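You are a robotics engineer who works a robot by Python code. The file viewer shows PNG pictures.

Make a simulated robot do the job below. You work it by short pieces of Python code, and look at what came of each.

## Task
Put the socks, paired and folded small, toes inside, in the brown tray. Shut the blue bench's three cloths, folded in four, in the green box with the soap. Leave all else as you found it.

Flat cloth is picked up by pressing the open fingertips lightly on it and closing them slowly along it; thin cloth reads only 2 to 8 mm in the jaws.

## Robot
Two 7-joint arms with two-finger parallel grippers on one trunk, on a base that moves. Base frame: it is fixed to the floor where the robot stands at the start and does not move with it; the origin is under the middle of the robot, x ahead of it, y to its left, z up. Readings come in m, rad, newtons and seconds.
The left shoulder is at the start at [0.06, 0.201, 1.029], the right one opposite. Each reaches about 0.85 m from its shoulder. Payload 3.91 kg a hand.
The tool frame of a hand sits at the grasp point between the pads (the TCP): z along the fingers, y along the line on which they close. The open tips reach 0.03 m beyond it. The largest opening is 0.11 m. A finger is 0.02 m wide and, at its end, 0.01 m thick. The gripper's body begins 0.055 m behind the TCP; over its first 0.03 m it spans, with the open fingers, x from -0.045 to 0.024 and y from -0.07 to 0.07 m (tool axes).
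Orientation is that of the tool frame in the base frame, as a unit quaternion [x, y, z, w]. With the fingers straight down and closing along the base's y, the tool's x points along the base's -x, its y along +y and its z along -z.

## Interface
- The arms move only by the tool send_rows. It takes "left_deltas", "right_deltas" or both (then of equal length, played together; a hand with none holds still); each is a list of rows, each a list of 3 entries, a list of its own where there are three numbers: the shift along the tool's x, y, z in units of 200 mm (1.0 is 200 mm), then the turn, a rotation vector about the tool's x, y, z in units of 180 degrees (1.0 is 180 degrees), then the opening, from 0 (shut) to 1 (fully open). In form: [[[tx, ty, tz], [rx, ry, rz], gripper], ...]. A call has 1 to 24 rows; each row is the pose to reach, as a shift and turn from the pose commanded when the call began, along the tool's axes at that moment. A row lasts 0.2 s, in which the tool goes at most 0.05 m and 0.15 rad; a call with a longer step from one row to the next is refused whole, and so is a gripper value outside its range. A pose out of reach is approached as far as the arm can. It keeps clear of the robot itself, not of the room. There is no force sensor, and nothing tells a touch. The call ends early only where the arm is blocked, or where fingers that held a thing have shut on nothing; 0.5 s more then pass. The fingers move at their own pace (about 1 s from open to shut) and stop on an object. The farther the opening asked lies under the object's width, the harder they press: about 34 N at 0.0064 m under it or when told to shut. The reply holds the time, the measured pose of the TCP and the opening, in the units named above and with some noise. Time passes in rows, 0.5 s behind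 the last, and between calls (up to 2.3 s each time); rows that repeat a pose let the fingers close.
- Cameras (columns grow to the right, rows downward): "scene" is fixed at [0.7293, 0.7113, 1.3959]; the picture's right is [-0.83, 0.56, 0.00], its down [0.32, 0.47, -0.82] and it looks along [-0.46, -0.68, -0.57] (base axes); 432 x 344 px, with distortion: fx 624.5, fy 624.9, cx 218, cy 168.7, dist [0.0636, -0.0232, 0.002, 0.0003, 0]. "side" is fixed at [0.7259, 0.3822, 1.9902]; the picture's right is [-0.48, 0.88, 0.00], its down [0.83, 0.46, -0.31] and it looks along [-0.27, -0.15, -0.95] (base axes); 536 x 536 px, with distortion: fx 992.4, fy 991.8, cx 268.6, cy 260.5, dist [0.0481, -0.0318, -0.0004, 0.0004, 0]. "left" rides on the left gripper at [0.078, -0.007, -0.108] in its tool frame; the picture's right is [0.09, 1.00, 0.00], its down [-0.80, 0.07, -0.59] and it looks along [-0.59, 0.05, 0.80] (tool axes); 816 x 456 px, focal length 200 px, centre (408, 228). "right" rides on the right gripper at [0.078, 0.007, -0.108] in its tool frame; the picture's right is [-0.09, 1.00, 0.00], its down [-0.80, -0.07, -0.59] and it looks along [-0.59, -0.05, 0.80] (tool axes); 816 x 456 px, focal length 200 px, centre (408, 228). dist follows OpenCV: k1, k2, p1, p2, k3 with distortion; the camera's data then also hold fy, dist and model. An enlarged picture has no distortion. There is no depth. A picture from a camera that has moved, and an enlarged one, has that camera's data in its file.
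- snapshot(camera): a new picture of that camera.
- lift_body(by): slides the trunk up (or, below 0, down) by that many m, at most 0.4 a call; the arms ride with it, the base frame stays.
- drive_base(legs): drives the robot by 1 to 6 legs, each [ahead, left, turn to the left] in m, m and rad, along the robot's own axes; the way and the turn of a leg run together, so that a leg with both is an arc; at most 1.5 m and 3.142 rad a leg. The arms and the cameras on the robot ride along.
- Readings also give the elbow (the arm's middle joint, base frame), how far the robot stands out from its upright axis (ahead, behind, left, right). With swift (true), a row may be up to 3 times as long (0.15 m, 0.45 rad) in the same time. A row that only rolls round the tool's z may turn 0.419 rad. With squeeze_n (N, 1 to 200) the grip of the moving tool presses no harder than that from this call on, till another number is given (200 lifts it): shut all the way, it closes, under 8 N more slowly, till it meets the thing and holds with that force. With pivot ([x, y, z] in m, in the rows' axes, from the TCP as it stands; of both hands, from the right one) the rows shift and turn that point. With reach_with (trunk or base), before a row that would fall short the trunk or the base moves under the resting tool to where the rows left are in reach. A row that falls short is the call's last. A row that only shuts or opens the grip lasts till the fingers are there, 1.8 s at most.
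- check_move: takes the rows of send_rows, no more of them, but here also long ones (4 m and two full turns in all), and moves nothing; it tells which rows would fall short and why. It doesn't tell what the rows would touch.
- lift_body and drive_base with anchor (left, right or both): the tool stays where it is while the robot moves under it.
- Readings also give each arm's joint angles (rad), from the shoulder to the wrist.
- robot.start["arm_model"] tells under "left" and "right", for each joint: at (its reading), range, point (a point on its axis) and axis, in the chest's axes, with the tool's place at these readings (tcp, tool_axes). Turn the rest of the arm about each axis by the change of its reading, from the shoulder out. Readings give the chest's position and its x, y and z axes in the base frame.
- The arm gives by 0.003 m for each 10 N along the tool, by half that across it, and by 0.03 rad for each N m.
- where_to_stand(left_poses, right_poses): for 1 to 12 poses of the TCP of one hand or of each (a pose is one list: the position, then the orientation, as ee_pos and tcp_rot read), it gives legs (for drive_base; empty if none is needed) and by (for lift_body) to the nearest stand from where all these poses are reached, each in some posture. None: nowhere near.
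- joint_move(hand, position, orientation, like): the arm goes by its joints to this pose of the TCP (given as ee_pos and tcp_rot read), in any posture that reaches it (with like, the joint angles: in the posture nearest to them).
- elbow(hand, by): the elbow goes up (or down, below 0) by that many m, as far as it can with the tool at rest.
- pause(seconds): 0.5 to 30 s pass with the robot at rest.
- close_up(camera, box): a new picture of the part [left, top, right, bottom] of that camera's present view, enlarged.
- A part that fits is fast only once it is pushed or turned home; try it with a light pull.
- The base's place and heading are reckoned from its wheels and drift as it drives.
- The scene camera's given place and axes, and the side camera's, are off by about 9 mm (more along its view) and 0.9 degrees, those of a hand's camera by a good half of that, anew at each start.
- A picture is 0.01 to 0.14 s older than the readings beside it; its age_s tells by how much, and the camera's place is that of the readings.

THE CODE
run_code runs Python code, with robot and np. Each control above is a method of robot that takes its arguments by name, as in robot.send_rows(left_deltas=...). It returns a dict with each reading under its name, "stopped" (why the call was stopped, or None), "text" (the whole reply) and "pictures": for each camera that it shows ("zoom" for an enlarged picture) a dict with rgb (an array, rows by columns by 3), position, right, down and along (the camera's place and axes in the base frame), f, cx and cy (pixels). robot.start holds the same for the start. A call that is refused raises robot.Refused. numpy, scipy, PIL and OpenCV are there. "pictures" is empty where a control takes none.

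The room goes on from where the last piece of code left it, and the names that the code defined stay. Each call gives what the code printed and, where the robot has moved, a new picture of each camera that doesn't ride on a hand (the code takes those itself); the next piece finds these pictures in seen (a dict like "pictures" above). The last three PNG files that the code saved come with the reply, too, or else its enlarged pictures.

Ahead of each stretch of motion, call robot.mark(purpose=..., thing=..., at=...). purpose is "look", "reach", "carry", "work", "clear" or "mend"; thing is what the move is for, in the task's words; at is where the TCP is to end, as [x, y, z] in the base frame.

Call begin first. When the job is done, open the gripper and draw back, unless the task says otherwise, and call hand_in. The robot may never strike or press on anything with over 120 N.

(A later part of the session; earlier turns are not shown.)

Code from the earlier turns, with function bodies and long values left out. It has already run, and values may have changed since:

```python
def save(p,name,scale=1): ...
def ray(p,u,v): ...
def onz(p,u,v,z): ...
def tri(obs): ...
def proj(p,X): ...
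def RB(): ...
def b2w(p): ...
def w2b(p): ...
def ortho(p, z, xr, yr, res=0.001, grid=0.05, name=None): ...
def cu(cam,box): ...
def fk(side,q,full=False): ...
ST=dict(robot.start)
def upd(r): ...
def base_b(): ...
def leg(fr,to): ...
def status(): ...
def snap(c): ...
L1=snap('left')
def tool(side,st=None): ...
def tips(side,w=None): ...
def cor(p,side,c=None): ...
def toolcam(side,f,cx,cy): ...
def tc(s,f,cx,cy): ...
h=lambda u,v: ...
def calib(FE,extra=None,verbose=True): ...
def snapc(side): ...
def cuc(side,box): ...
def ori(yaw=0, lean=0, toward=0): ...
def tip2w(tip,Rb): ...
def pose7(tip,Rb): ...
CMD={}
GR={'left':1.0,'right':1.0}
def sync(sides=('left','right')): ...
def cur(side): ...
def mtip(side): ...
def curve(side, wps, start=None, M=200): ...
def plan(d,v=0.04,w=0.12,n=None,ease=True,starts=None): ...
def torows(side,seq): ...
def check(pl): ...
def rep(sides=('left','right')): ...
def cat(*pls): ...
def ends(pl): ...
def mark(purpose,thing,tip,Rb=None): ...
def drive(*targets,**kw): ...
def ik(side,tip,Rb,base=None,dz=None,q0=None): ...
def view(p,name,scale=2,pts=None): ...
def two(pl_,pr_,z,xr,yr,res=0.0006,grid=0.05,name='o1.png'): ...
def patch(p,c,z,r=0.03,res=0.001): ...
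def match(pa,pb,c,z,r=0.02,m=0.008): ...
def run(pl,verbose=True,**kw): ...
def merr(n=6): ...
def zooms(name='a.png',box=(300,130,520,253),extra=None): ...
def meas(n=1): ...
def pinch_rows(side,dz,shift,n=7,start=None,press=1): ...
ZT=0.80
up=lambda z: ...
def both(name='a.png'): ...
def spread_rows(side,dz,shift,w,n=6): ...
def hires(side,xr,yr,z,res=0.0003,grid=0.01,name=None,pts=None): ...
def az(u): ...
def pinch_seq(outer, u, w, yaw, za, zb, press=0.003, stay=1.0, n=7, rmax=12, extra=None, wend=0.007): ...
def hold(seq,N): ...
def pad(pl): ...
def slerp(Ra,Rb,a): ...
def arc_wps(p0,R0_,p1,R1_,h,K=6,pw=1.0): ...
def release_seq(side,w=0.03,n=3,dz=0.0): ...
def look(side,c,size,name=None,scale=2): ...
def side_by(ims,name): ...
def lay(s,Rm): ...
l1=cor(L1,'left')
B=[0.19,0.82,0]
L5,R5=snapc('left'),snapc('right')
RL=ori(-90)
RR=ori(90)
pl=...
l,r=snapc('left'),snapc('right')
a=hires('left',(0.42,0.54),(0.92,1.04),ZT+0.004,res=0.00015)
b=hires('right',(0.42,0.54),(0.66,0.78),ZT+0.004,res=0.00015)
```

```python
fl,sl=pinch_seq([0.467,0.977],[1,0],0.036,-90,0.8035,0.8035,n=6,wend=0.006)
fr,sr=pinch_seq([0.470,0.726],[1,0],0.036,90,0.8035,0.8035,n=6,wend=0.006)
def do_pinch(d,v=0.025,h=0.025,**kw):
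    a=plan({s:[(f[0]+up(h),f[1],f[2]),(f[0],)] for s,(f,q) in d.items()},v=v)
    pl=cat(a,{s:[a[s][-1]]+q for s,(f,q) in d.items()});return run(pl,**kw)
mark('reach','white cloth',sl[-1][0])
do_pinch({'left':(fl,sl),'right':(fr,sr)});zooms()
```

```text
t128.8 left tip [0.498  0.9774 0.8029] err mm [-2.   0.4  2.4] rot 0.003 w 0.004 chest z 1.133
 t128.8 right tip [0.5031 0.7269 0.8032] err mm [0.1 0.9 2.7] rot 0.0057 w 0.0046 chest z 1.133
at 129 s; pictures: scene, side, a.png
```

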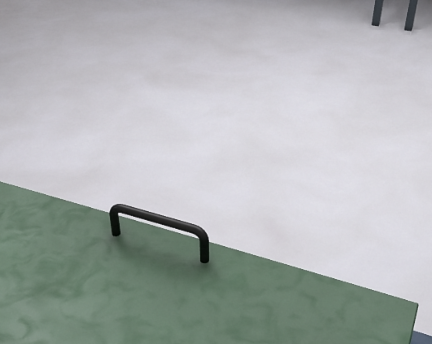

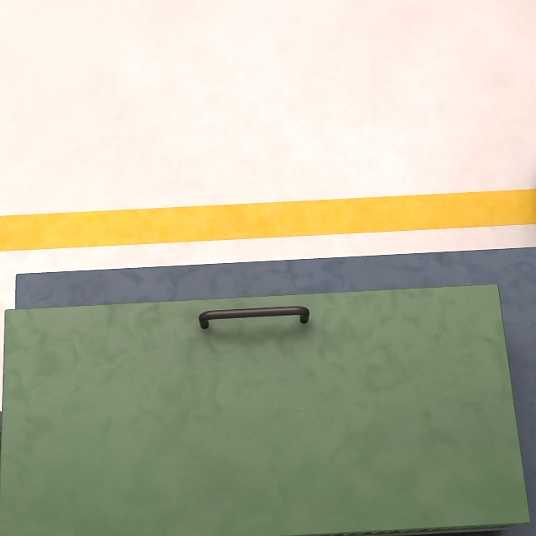

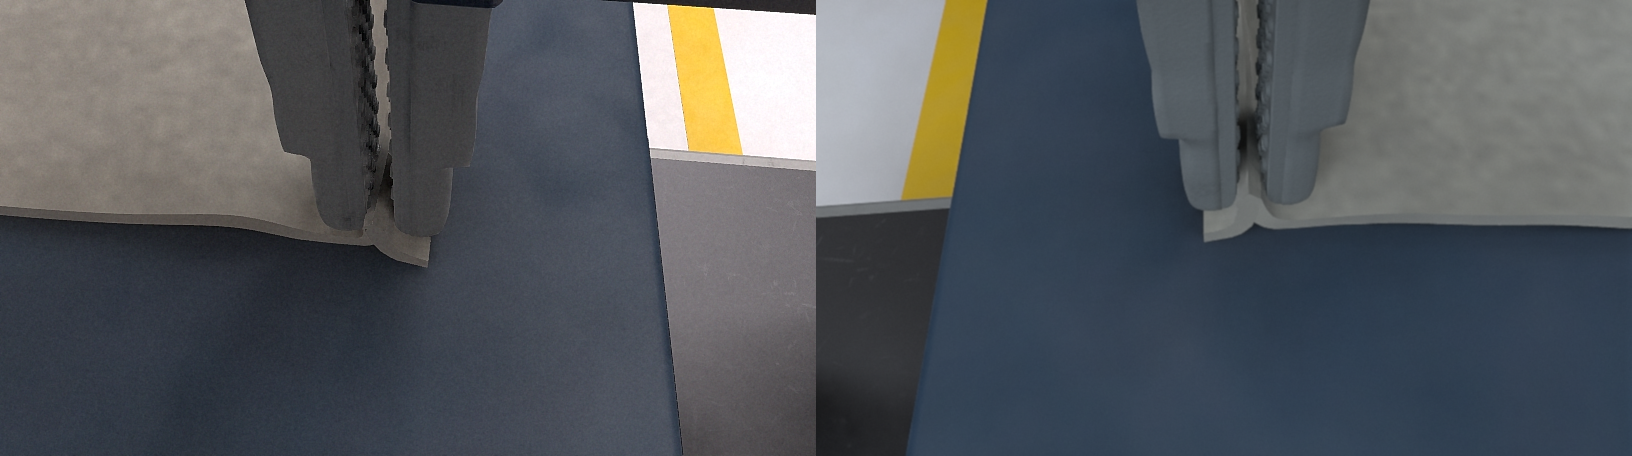

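```python
G={'left':np.array([0.706,0.976,0.819]),'right':np.array([0.713,0.725,0.819])}
RE={'left':ori(-90,35,180),'right':ori(90,35,180)}
mark('work','white cloth',G['left'],RE['left'])
pl=plan({s:arc_wps(mtip(s),cur(s)[1],G[s],RE[s],0.07) for s in G},v=0.024,w=0.09);check(pl);run(pl)
l,r=both('a.png');zooms('b.png',box=(260,90,560,258))
two(l,r,ZT+.004,(0.55,0.80),(0.66,1.05),res=0.00045,grid=0.02)
```

```text
check 13 rows: every row is in reach
 t132.6 left tip [0.706  0.976  0.8182] err mm [-0.   0.  -0.8] rot 0.0047 w 0.0038 chest z 1.1329
 t132.6 right tip [0.7123 0.7257 0.8192] err mm [-0.7  0.7  0.2] rot 0.0018 w 0.0036 chest z 1.1329
at 133 s; pictures: scene, side, a.png, b.png, o1.png
```

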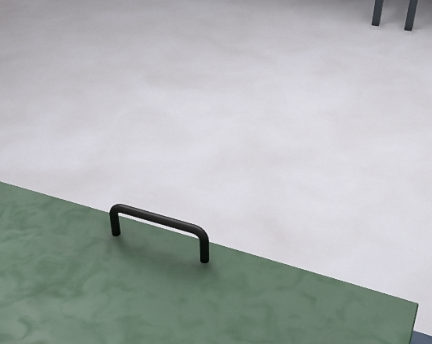

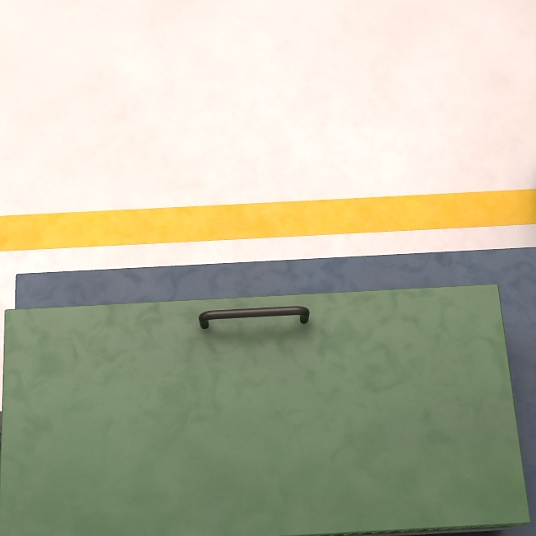

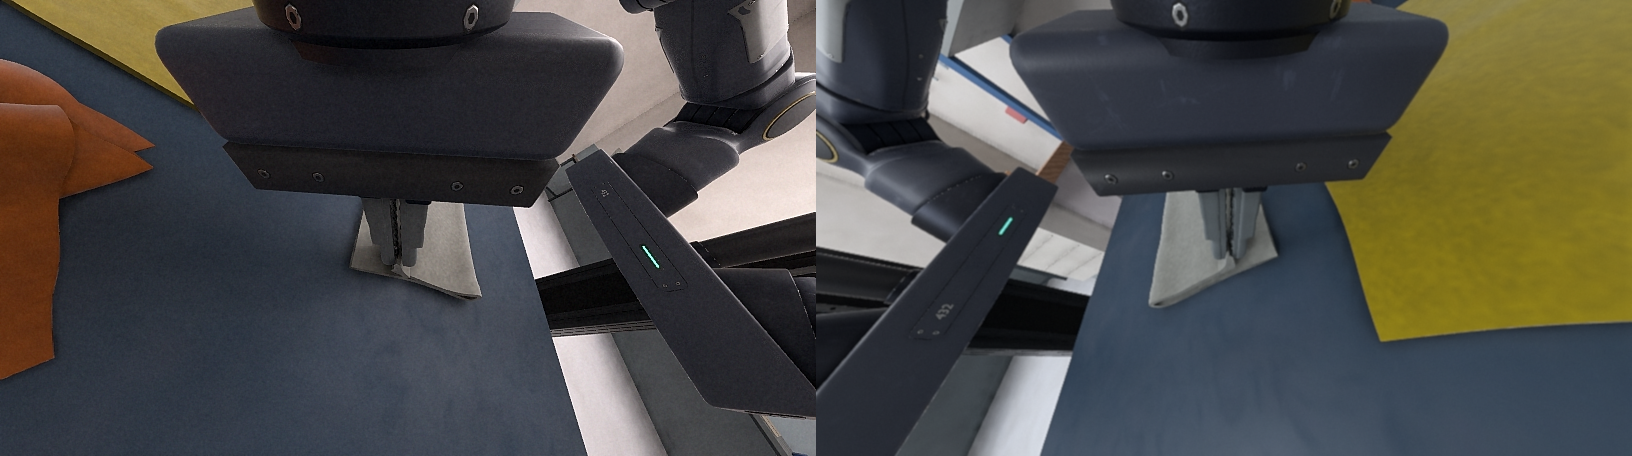

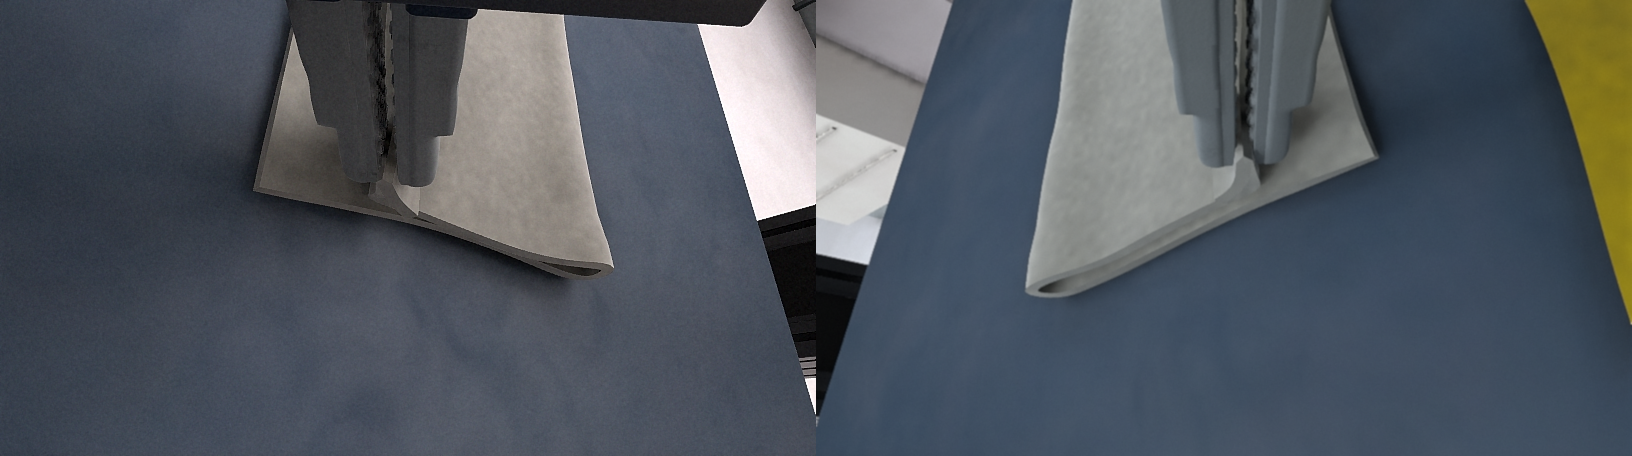

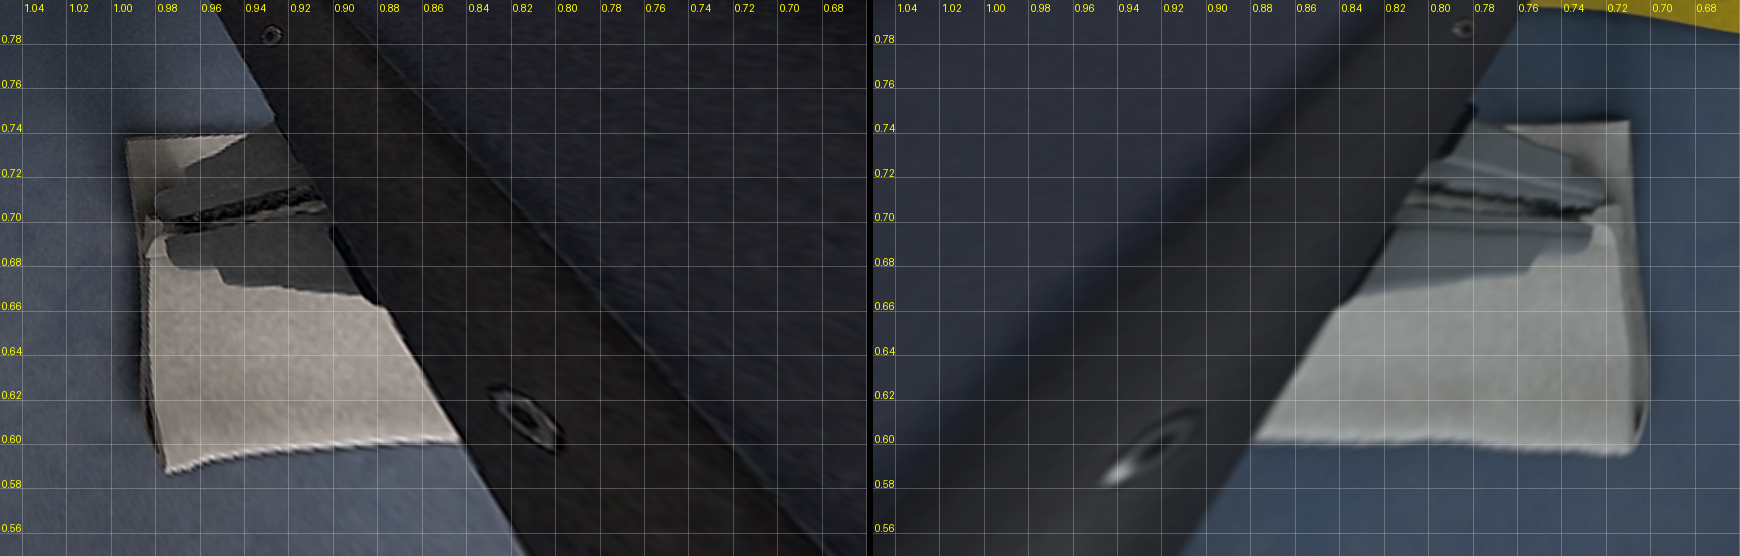

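```python
mark('clear','white cloth',[0.675,0.975,0.885])
a={s:release_seq(s,0.026,3) for s in G};run_a=a
pl=cat(a,plan({'left':[(G['left']-RE['left'][:,2]*0.035+[0.008,0,0],),([0.715,0.976,0.878],ori(-55,15,180),0.036),([0.675,0.965,0.885],ori(0),0.04)],
               'right':[(G['right']-RE['right'][:,2]*0.035+[0.008,0,0],),([0.70,0.62,0.93],ori(65,15,180)),([0.62,0.43,1.01],ori(30))]},starts=ends(a),v=0.036,w=0.13))
check(pl);run(pl)
l,r=snapc('left'),snapc('right')
hires('left',(0.58,0.78),(0.68,1.02),ZT+0.009,res=0.0002,name='o1.png')
look('right',[0.67,0.85,0.81],0.42,'a.png');
```

```text
check 19 rows: right hand would fall short: row 4, 5 (row 4: joint 4, 6 at its end (1 is at the shoulder); short by 0.011 m and 0.0 rad; another posture of the arm reaches the last pose; with reach_with the robot looks for a place from which the rows are in reach)
 t135.1 left tip [0.7212 0.9766 0.8334] err mm [ 46.2  11.6 -51.6] rot 1.6621 w 0.0258 chest z 1.1331
 t135.1 right tip [0.721  0.7255 0.8258] err mm [ 101.   295.5 -184.2] rot 1.1983 w 0.0256 chest z 1.1331
['right hand out of reach, approached as far as the arm can: row 4 (row 4: joint 4, 6 at its end (1 is at the shoulder); short by 0.011 m and 0.0 rad)']
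at 135 s; pictures: scene, side, o1.png, a.png
```

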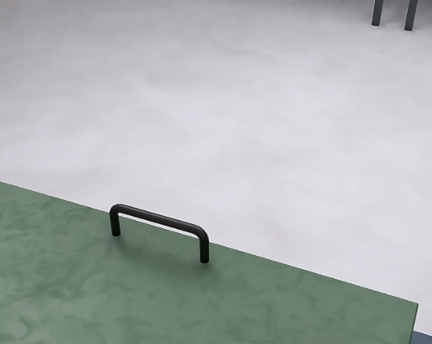

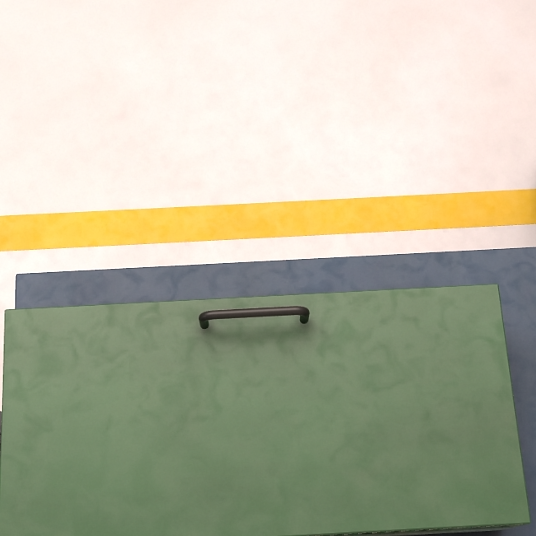

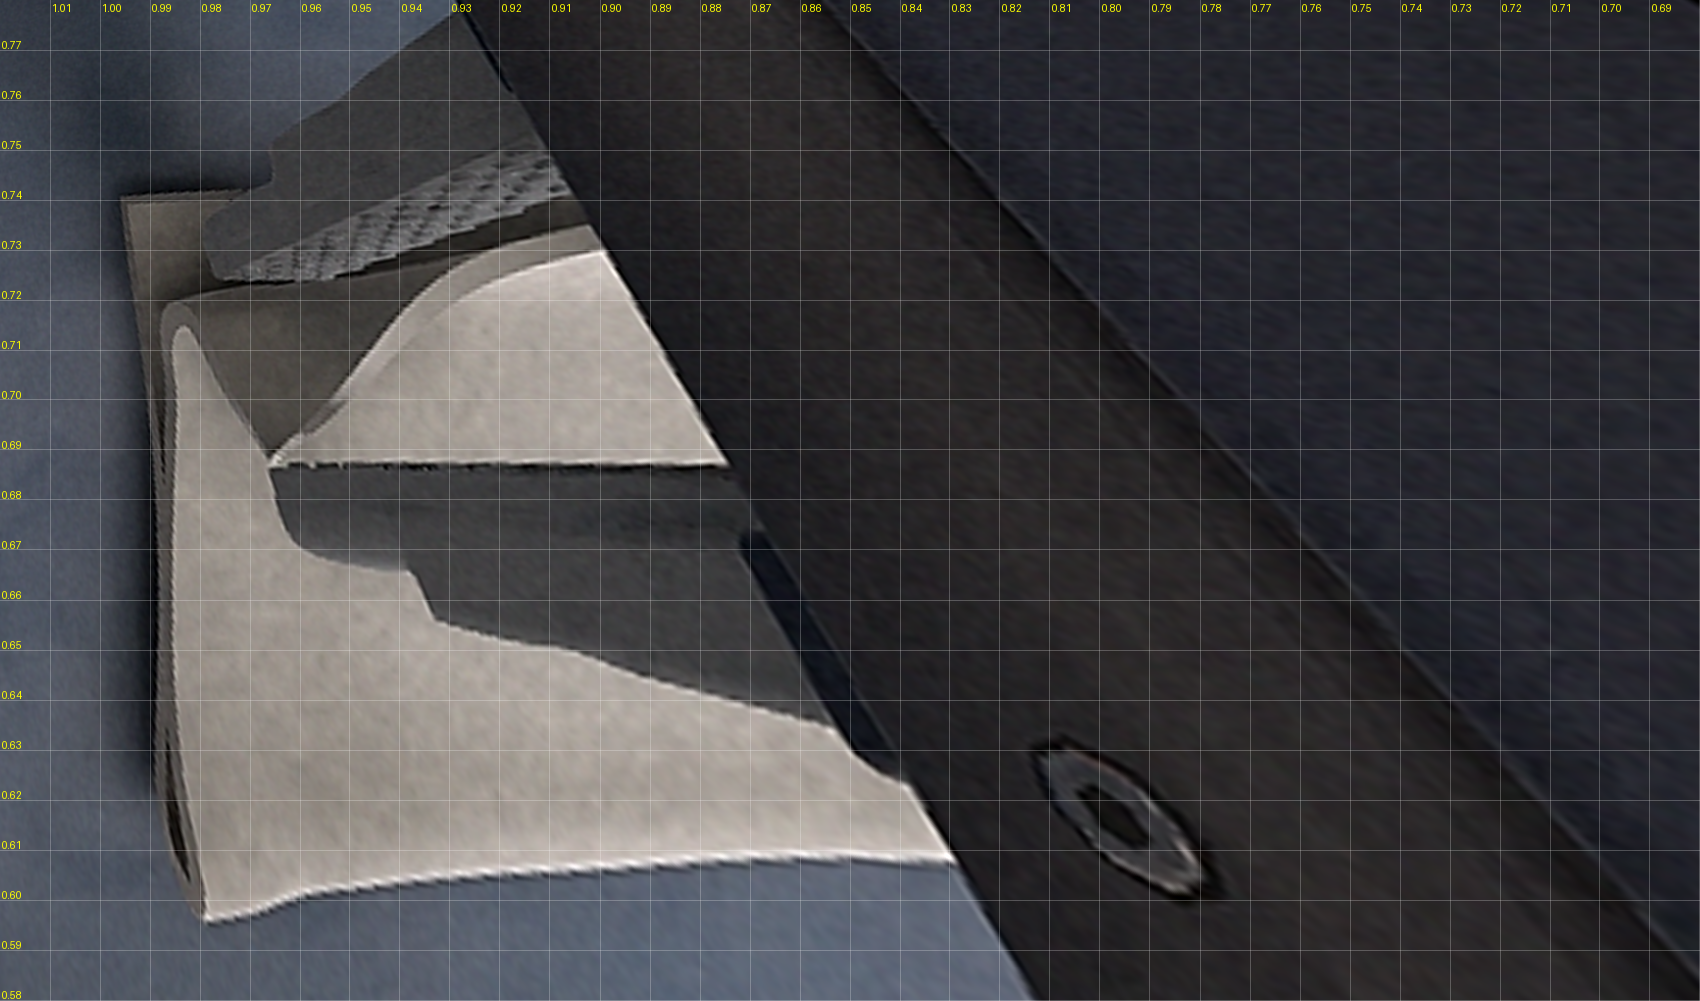

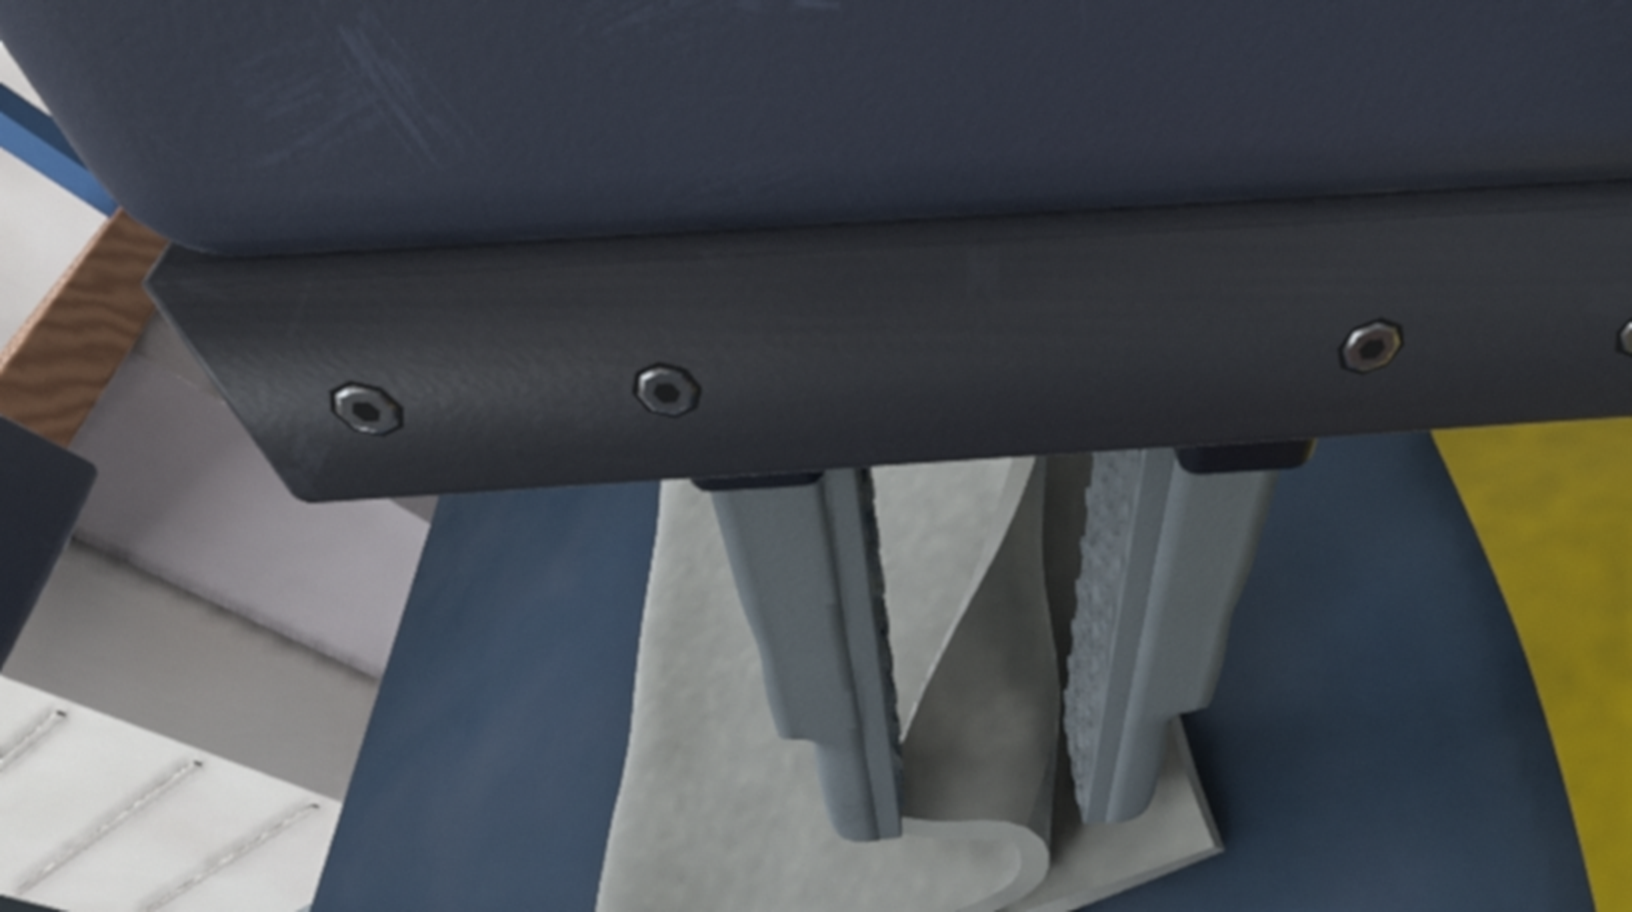

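```python
_run=run
def run(pl,verbose=True,**kw):
    N=len(next(iter(pl.values())));k=int(np.ceil(N/24));b=np.linspace(0,N,k+1).round().astype(int)
    c=robot.check_move(**{s+'_deltas':torows(s,[pl[s][i] for i in sorted(set(np.linspace(0,N-1,min(N,24)).round().astype(int)))]) for s in pl})
    if 'every row is in reach' not in c['text'] and not kw.pop('force',False): raise RuntimeError(c['text'])
    kw.pop('force',None)
    for i in range(k):
        r=upd(robot.send_rows(**{s+'_deltas':torows(s,pl[s][b[i]:b[i+1]]) for s in pl},**kw))
        for s in pl:
            tip,Rb,g=pl[s][b[i+1]-1];CMD[s]=tip2w(tip,Rb);GR[s]=float(np.clip(g/0.11,0,1))
        extra=[l for l in r['text'].split('\n') if 'joints allow' not in l and not any(l.startswith(k) for k in ('clock','left_','right_','trunk travel','robot x','stands out','chest '))]
        if extra: print(extra)
        if r['stopped'] or any('out of reach' in l for l in extra):
            sync(list(pl));rep(list(pl));raise RuntimeError('stopped: %s'%r['stopped'])
    if verbose: rep(list(pl))
    return r
sync();GR['left']=GR['right']=0.026/0.11
pl=plan({'left':[([0.728,0.976,0.86],ori(-85,26,180)),([0.705,0.974,0.882],ori(-50,12,180),0.036),([0.675,0.965,0.885],ori(0),0.04)],
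         'right':[([0.728,0.722,0.856],ori(88,24,180)),([0.69,0.62,0.93],ori(65,10,180)),([0.62,0.43,1.01],ori(30))]},v=0.036,w=0.13)
run(pl)
hires('left',(0.58,0.78),(0.68,1.02),ZT+0.009,res=0.0002,name='o1.png')
look('right',[0.67,0.85,0.81],0.42,'a.png');
```

```text
t139.3 left tip [0.6753 0.9646 0.8851] err mm [ 0.3 -0.4  0.1] rot 0.0041 w 0.0398 chest z 1.1329
 t139.3 right tip [0.6188 0.43   1.0096] err mm [-1.2  0.  -0.4] rot 0.0022 w 0.0256 chest z 1.1329
at 139 s; pictures: scene, side, o1.png, a.png
```

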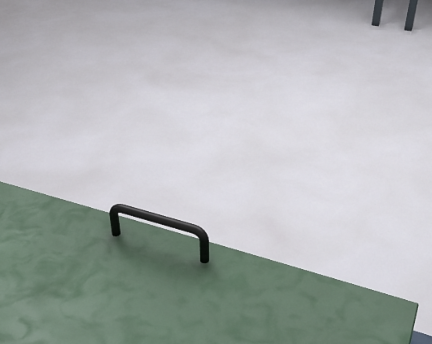

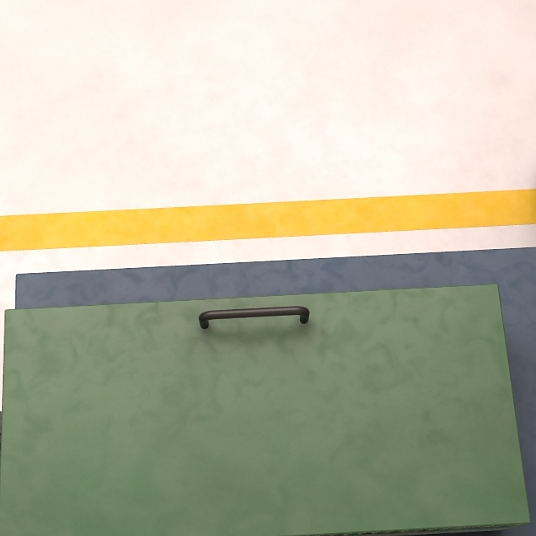

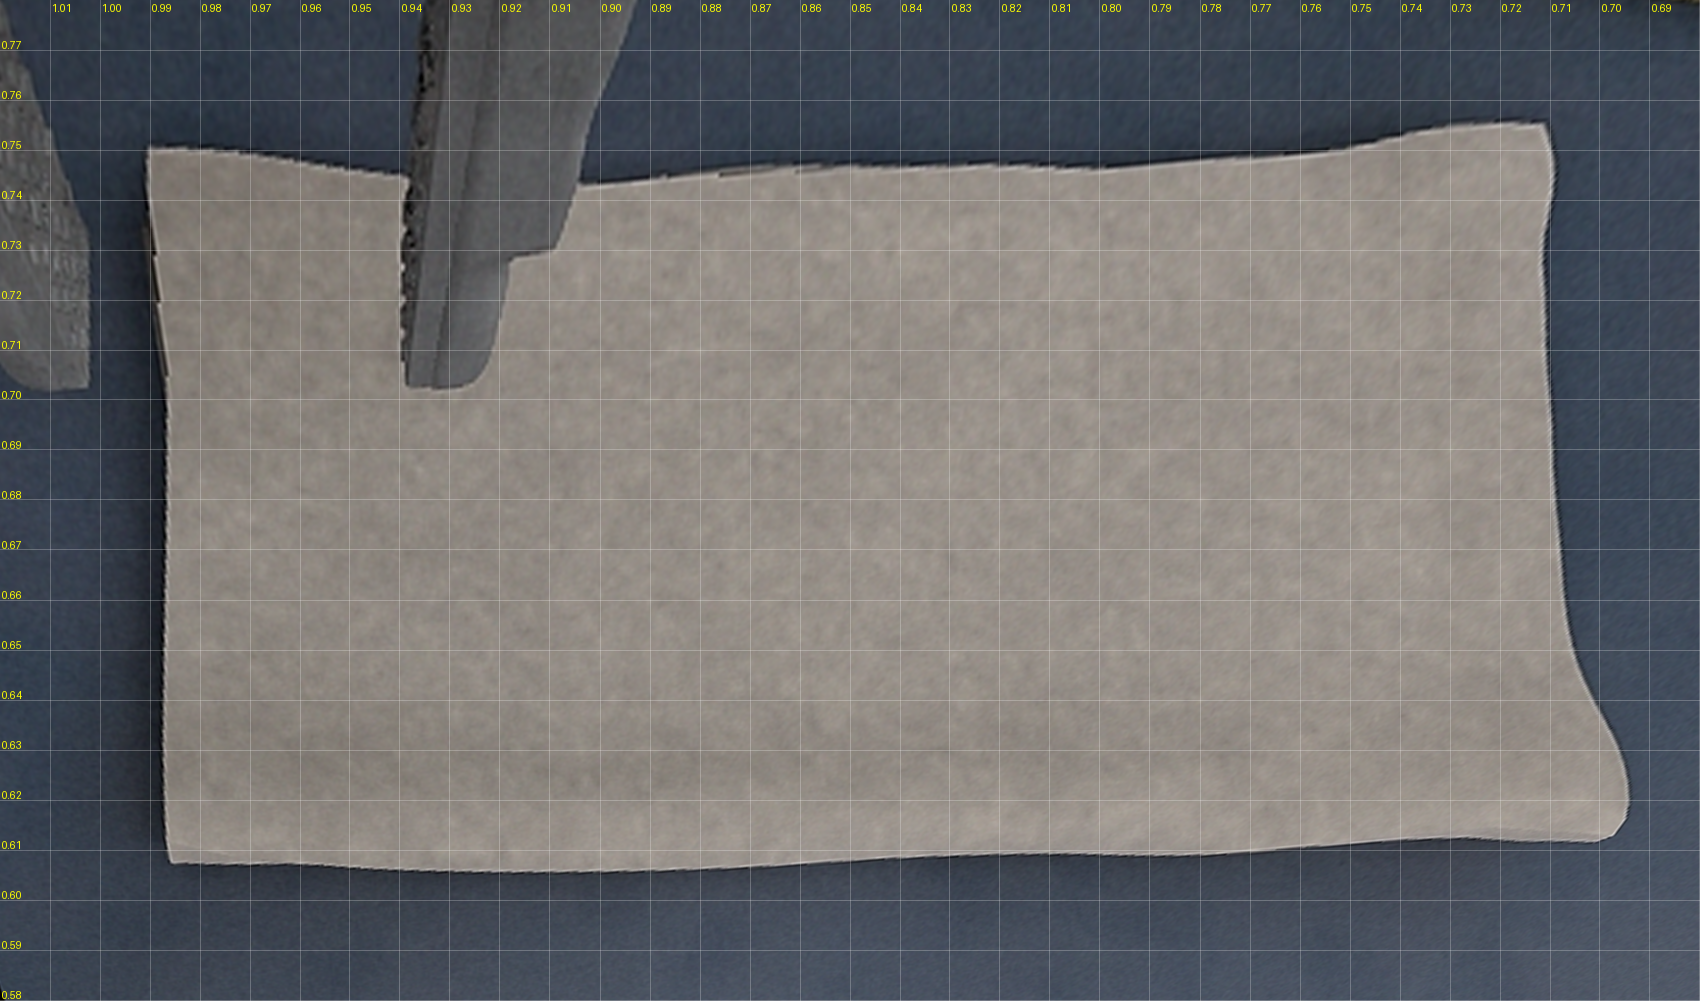

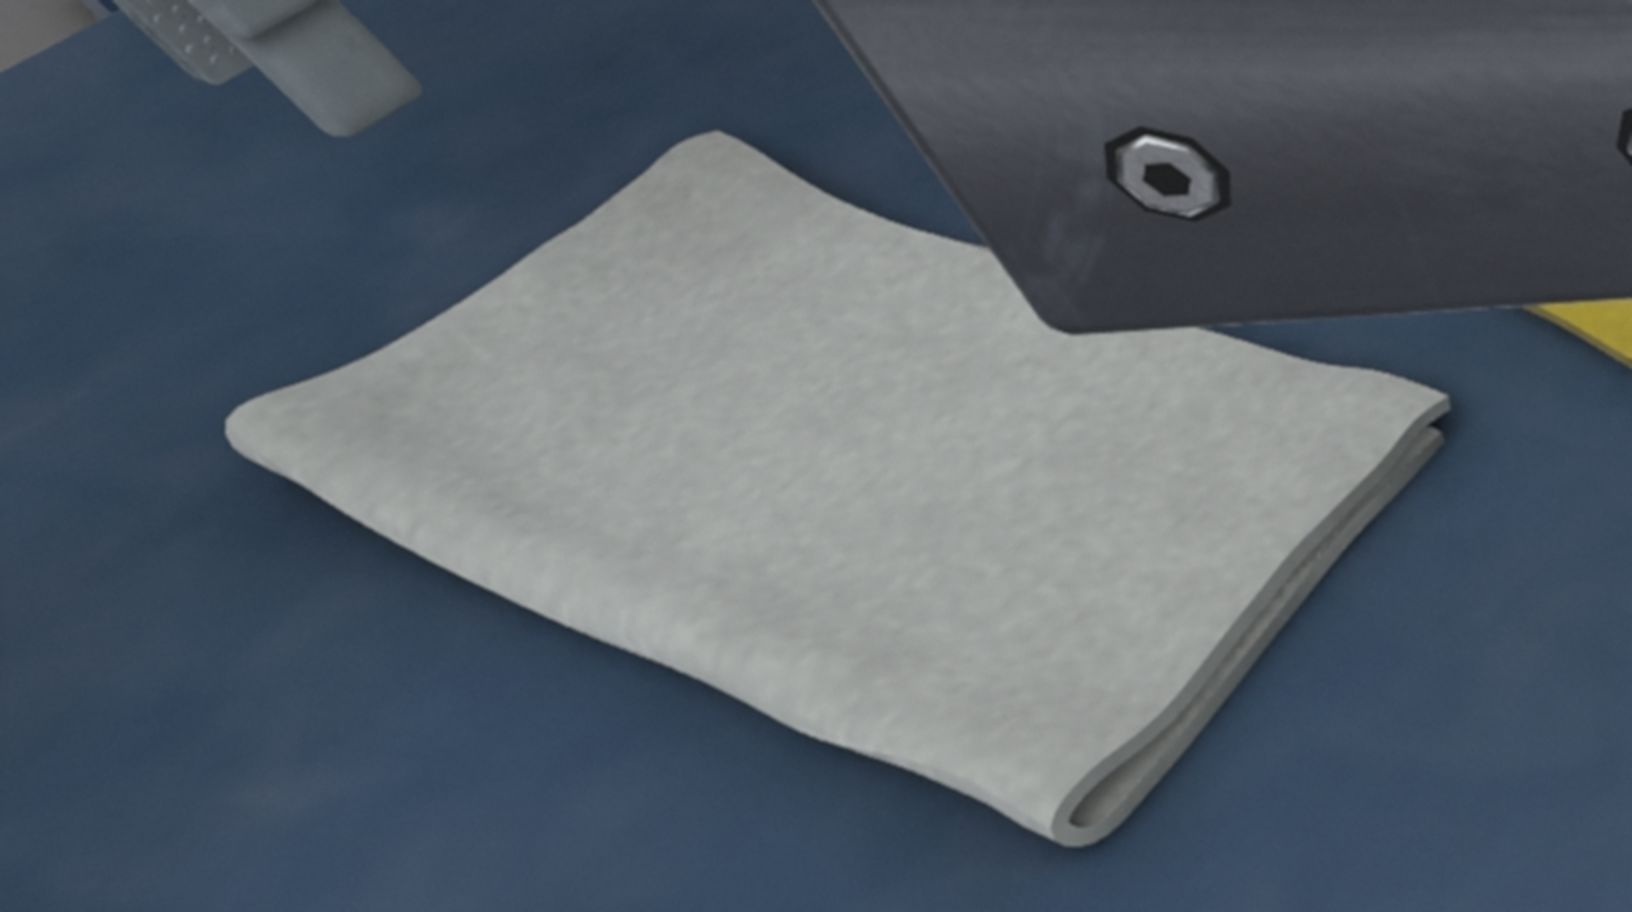

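```python
f,q=pinch_seq([0.674,0.980],[0,-1],0.042,0,0.8056,0.8056,n=7,wend=0.009)
mark('reach','white cloth',q[-1][0])
do_pinch({'left':(f,q)})
look('left',[0.68,0.93,0.81],0.26,'a.png')
p0=mtip('left');R0_=cur('left')[1]
G2=np.array([0.678,0.752,0.828]);R2_=ori(0,35,90)
W=arc_wps(p0,R0_,G2,R2_,0.066)
mark('work','white cloth',G2,R2_)
run(plan({'left':W[:3]},v=0.024,w=0.09))
look('left',[0.68,0.85,0.84],0.3,'b.png');look('right',[0.68,0.85,0.84],0.42,'c.png');
```

```text
t142.7 left tip [0.6749 0.9434 0.8058] err mm [0.9 0.9 3.2] rot 0.0038 w 0.0084 chest z 1.133
 t144.6 left tip [0.6766 0.8469 0.8831] err mm [ 0.2 -0.8  0.2] rot 0.0039 w 0.008 chest z 1.1329
at 145 s; pictures: scene, side, a.png, b.png, c.png
```

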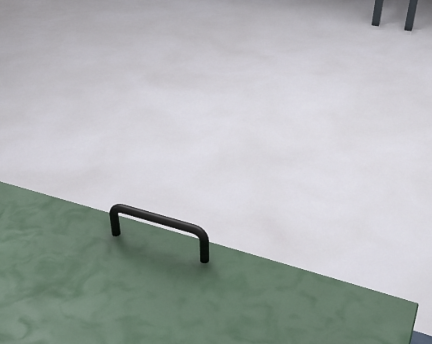

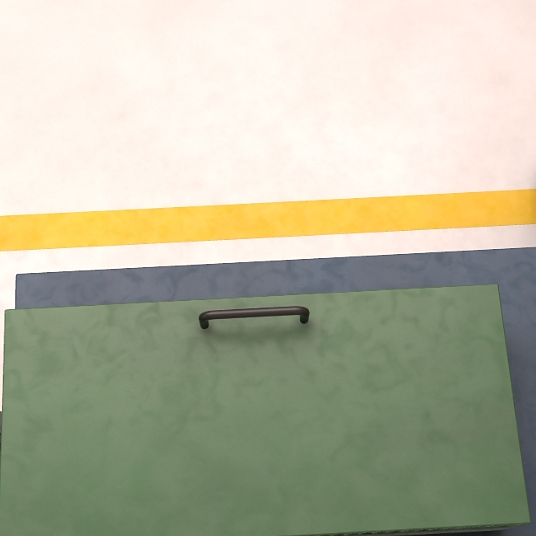

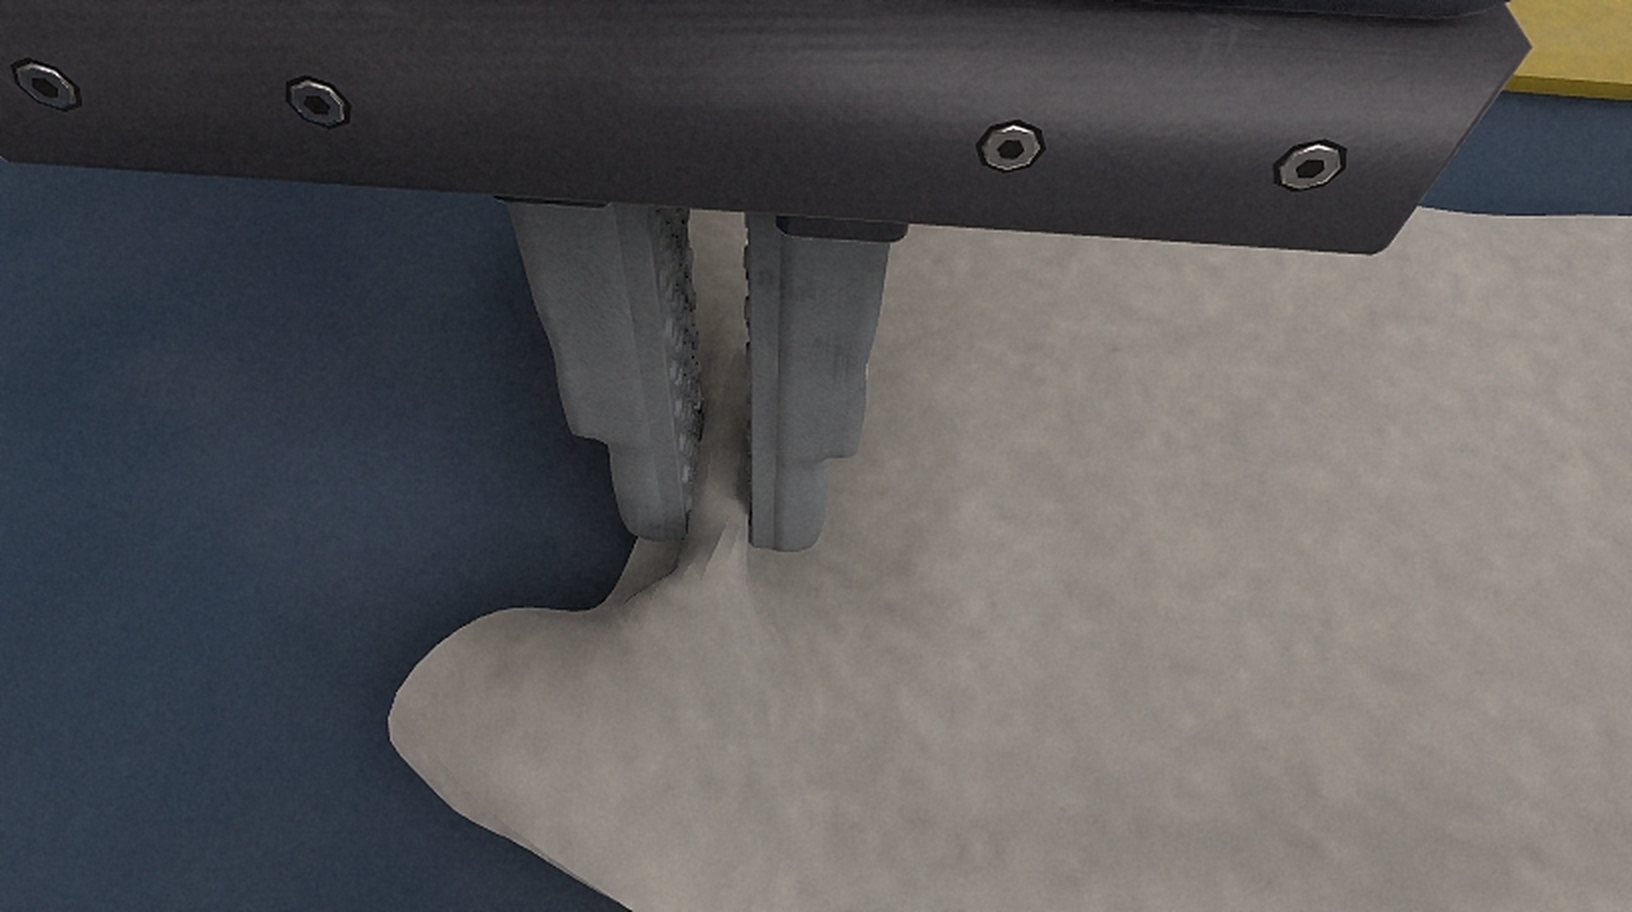

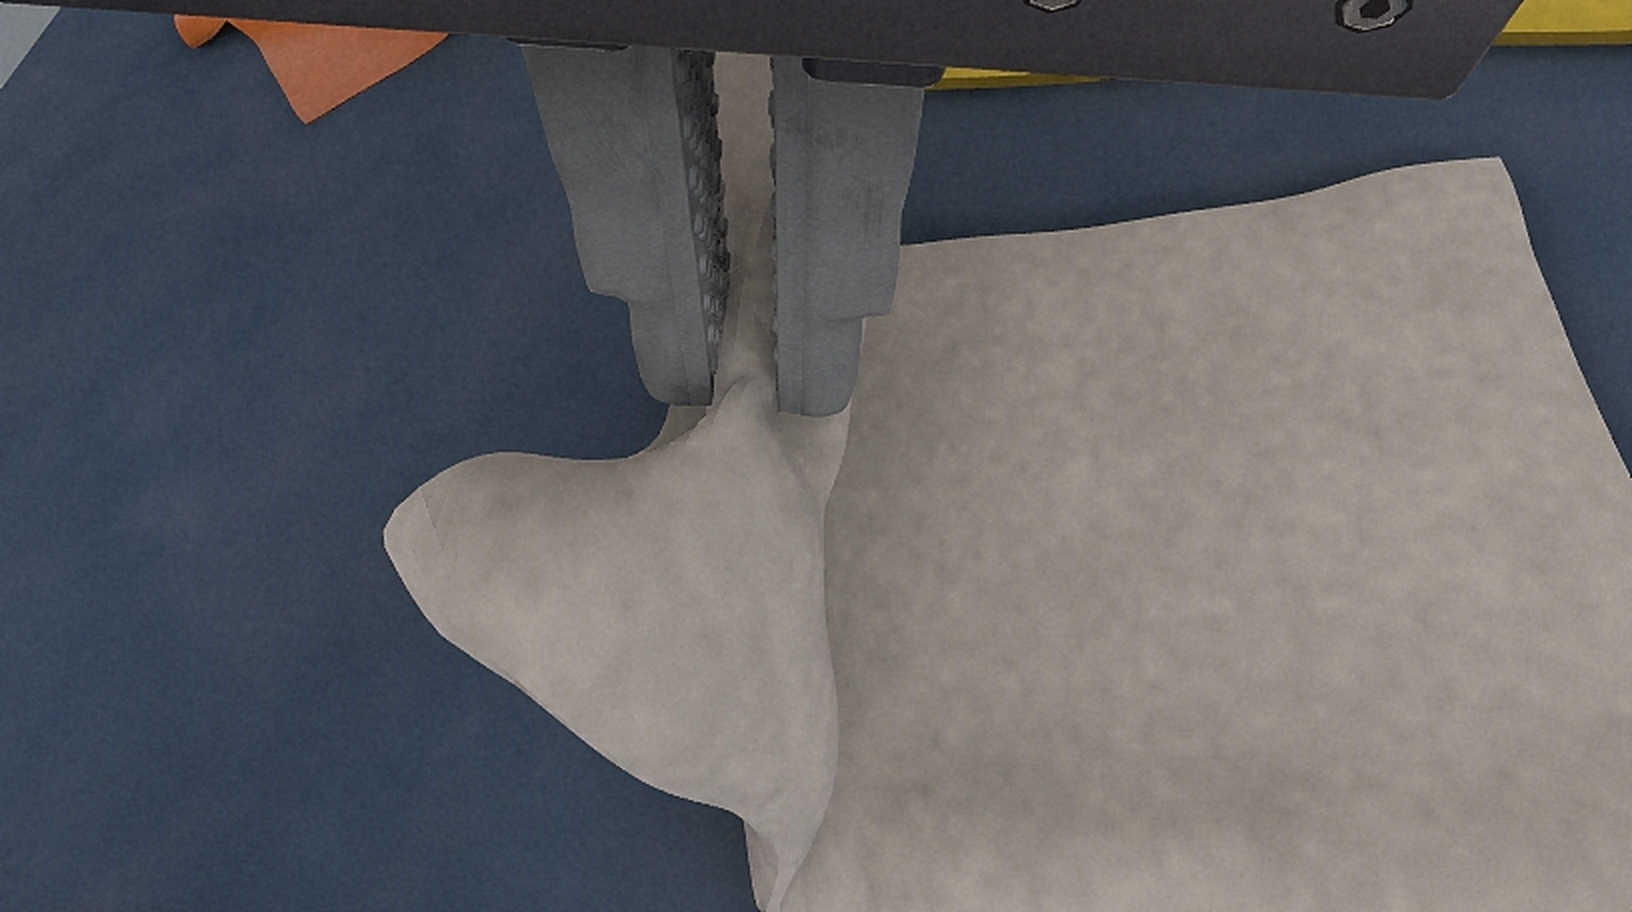

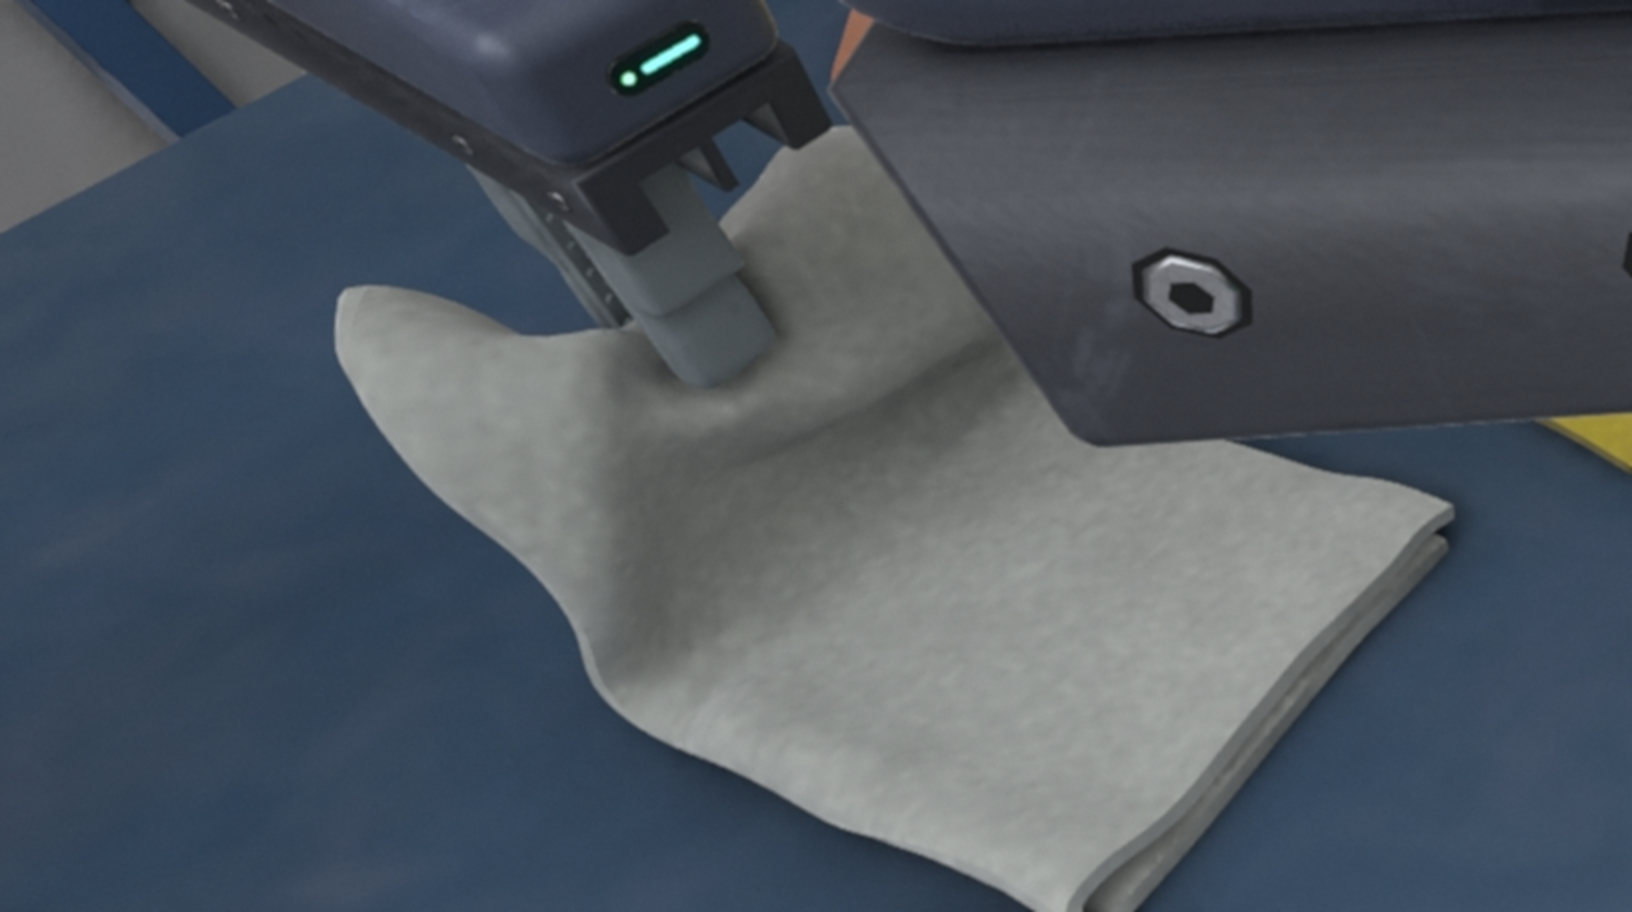

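```python
R2_=ori(0,44,90);G2=np.array([0.678,0.752,0.83])
Rn=cur('left')[1]
run(plan({'left':[(W[3][0],slerp(Rn,R2_,0.45)),(W[4][0],slerp(Rn,R2_,0.8)),(G2,R2_)]},v=0.022,w=0.09))
look('left',[0.68,0.78,0.82],0.3,'b.png');look('right',[0.68,0.78,0.82],0.36,'c.png');
```

```text
t147.5 left tip [0.6785 0.7521 0.8311] err mm [0.5 0.1 1.1] rot 0.0049 w 0.0078 chest z 1.133
at 148 s; pictures: scene, side, b.png, c.png
```

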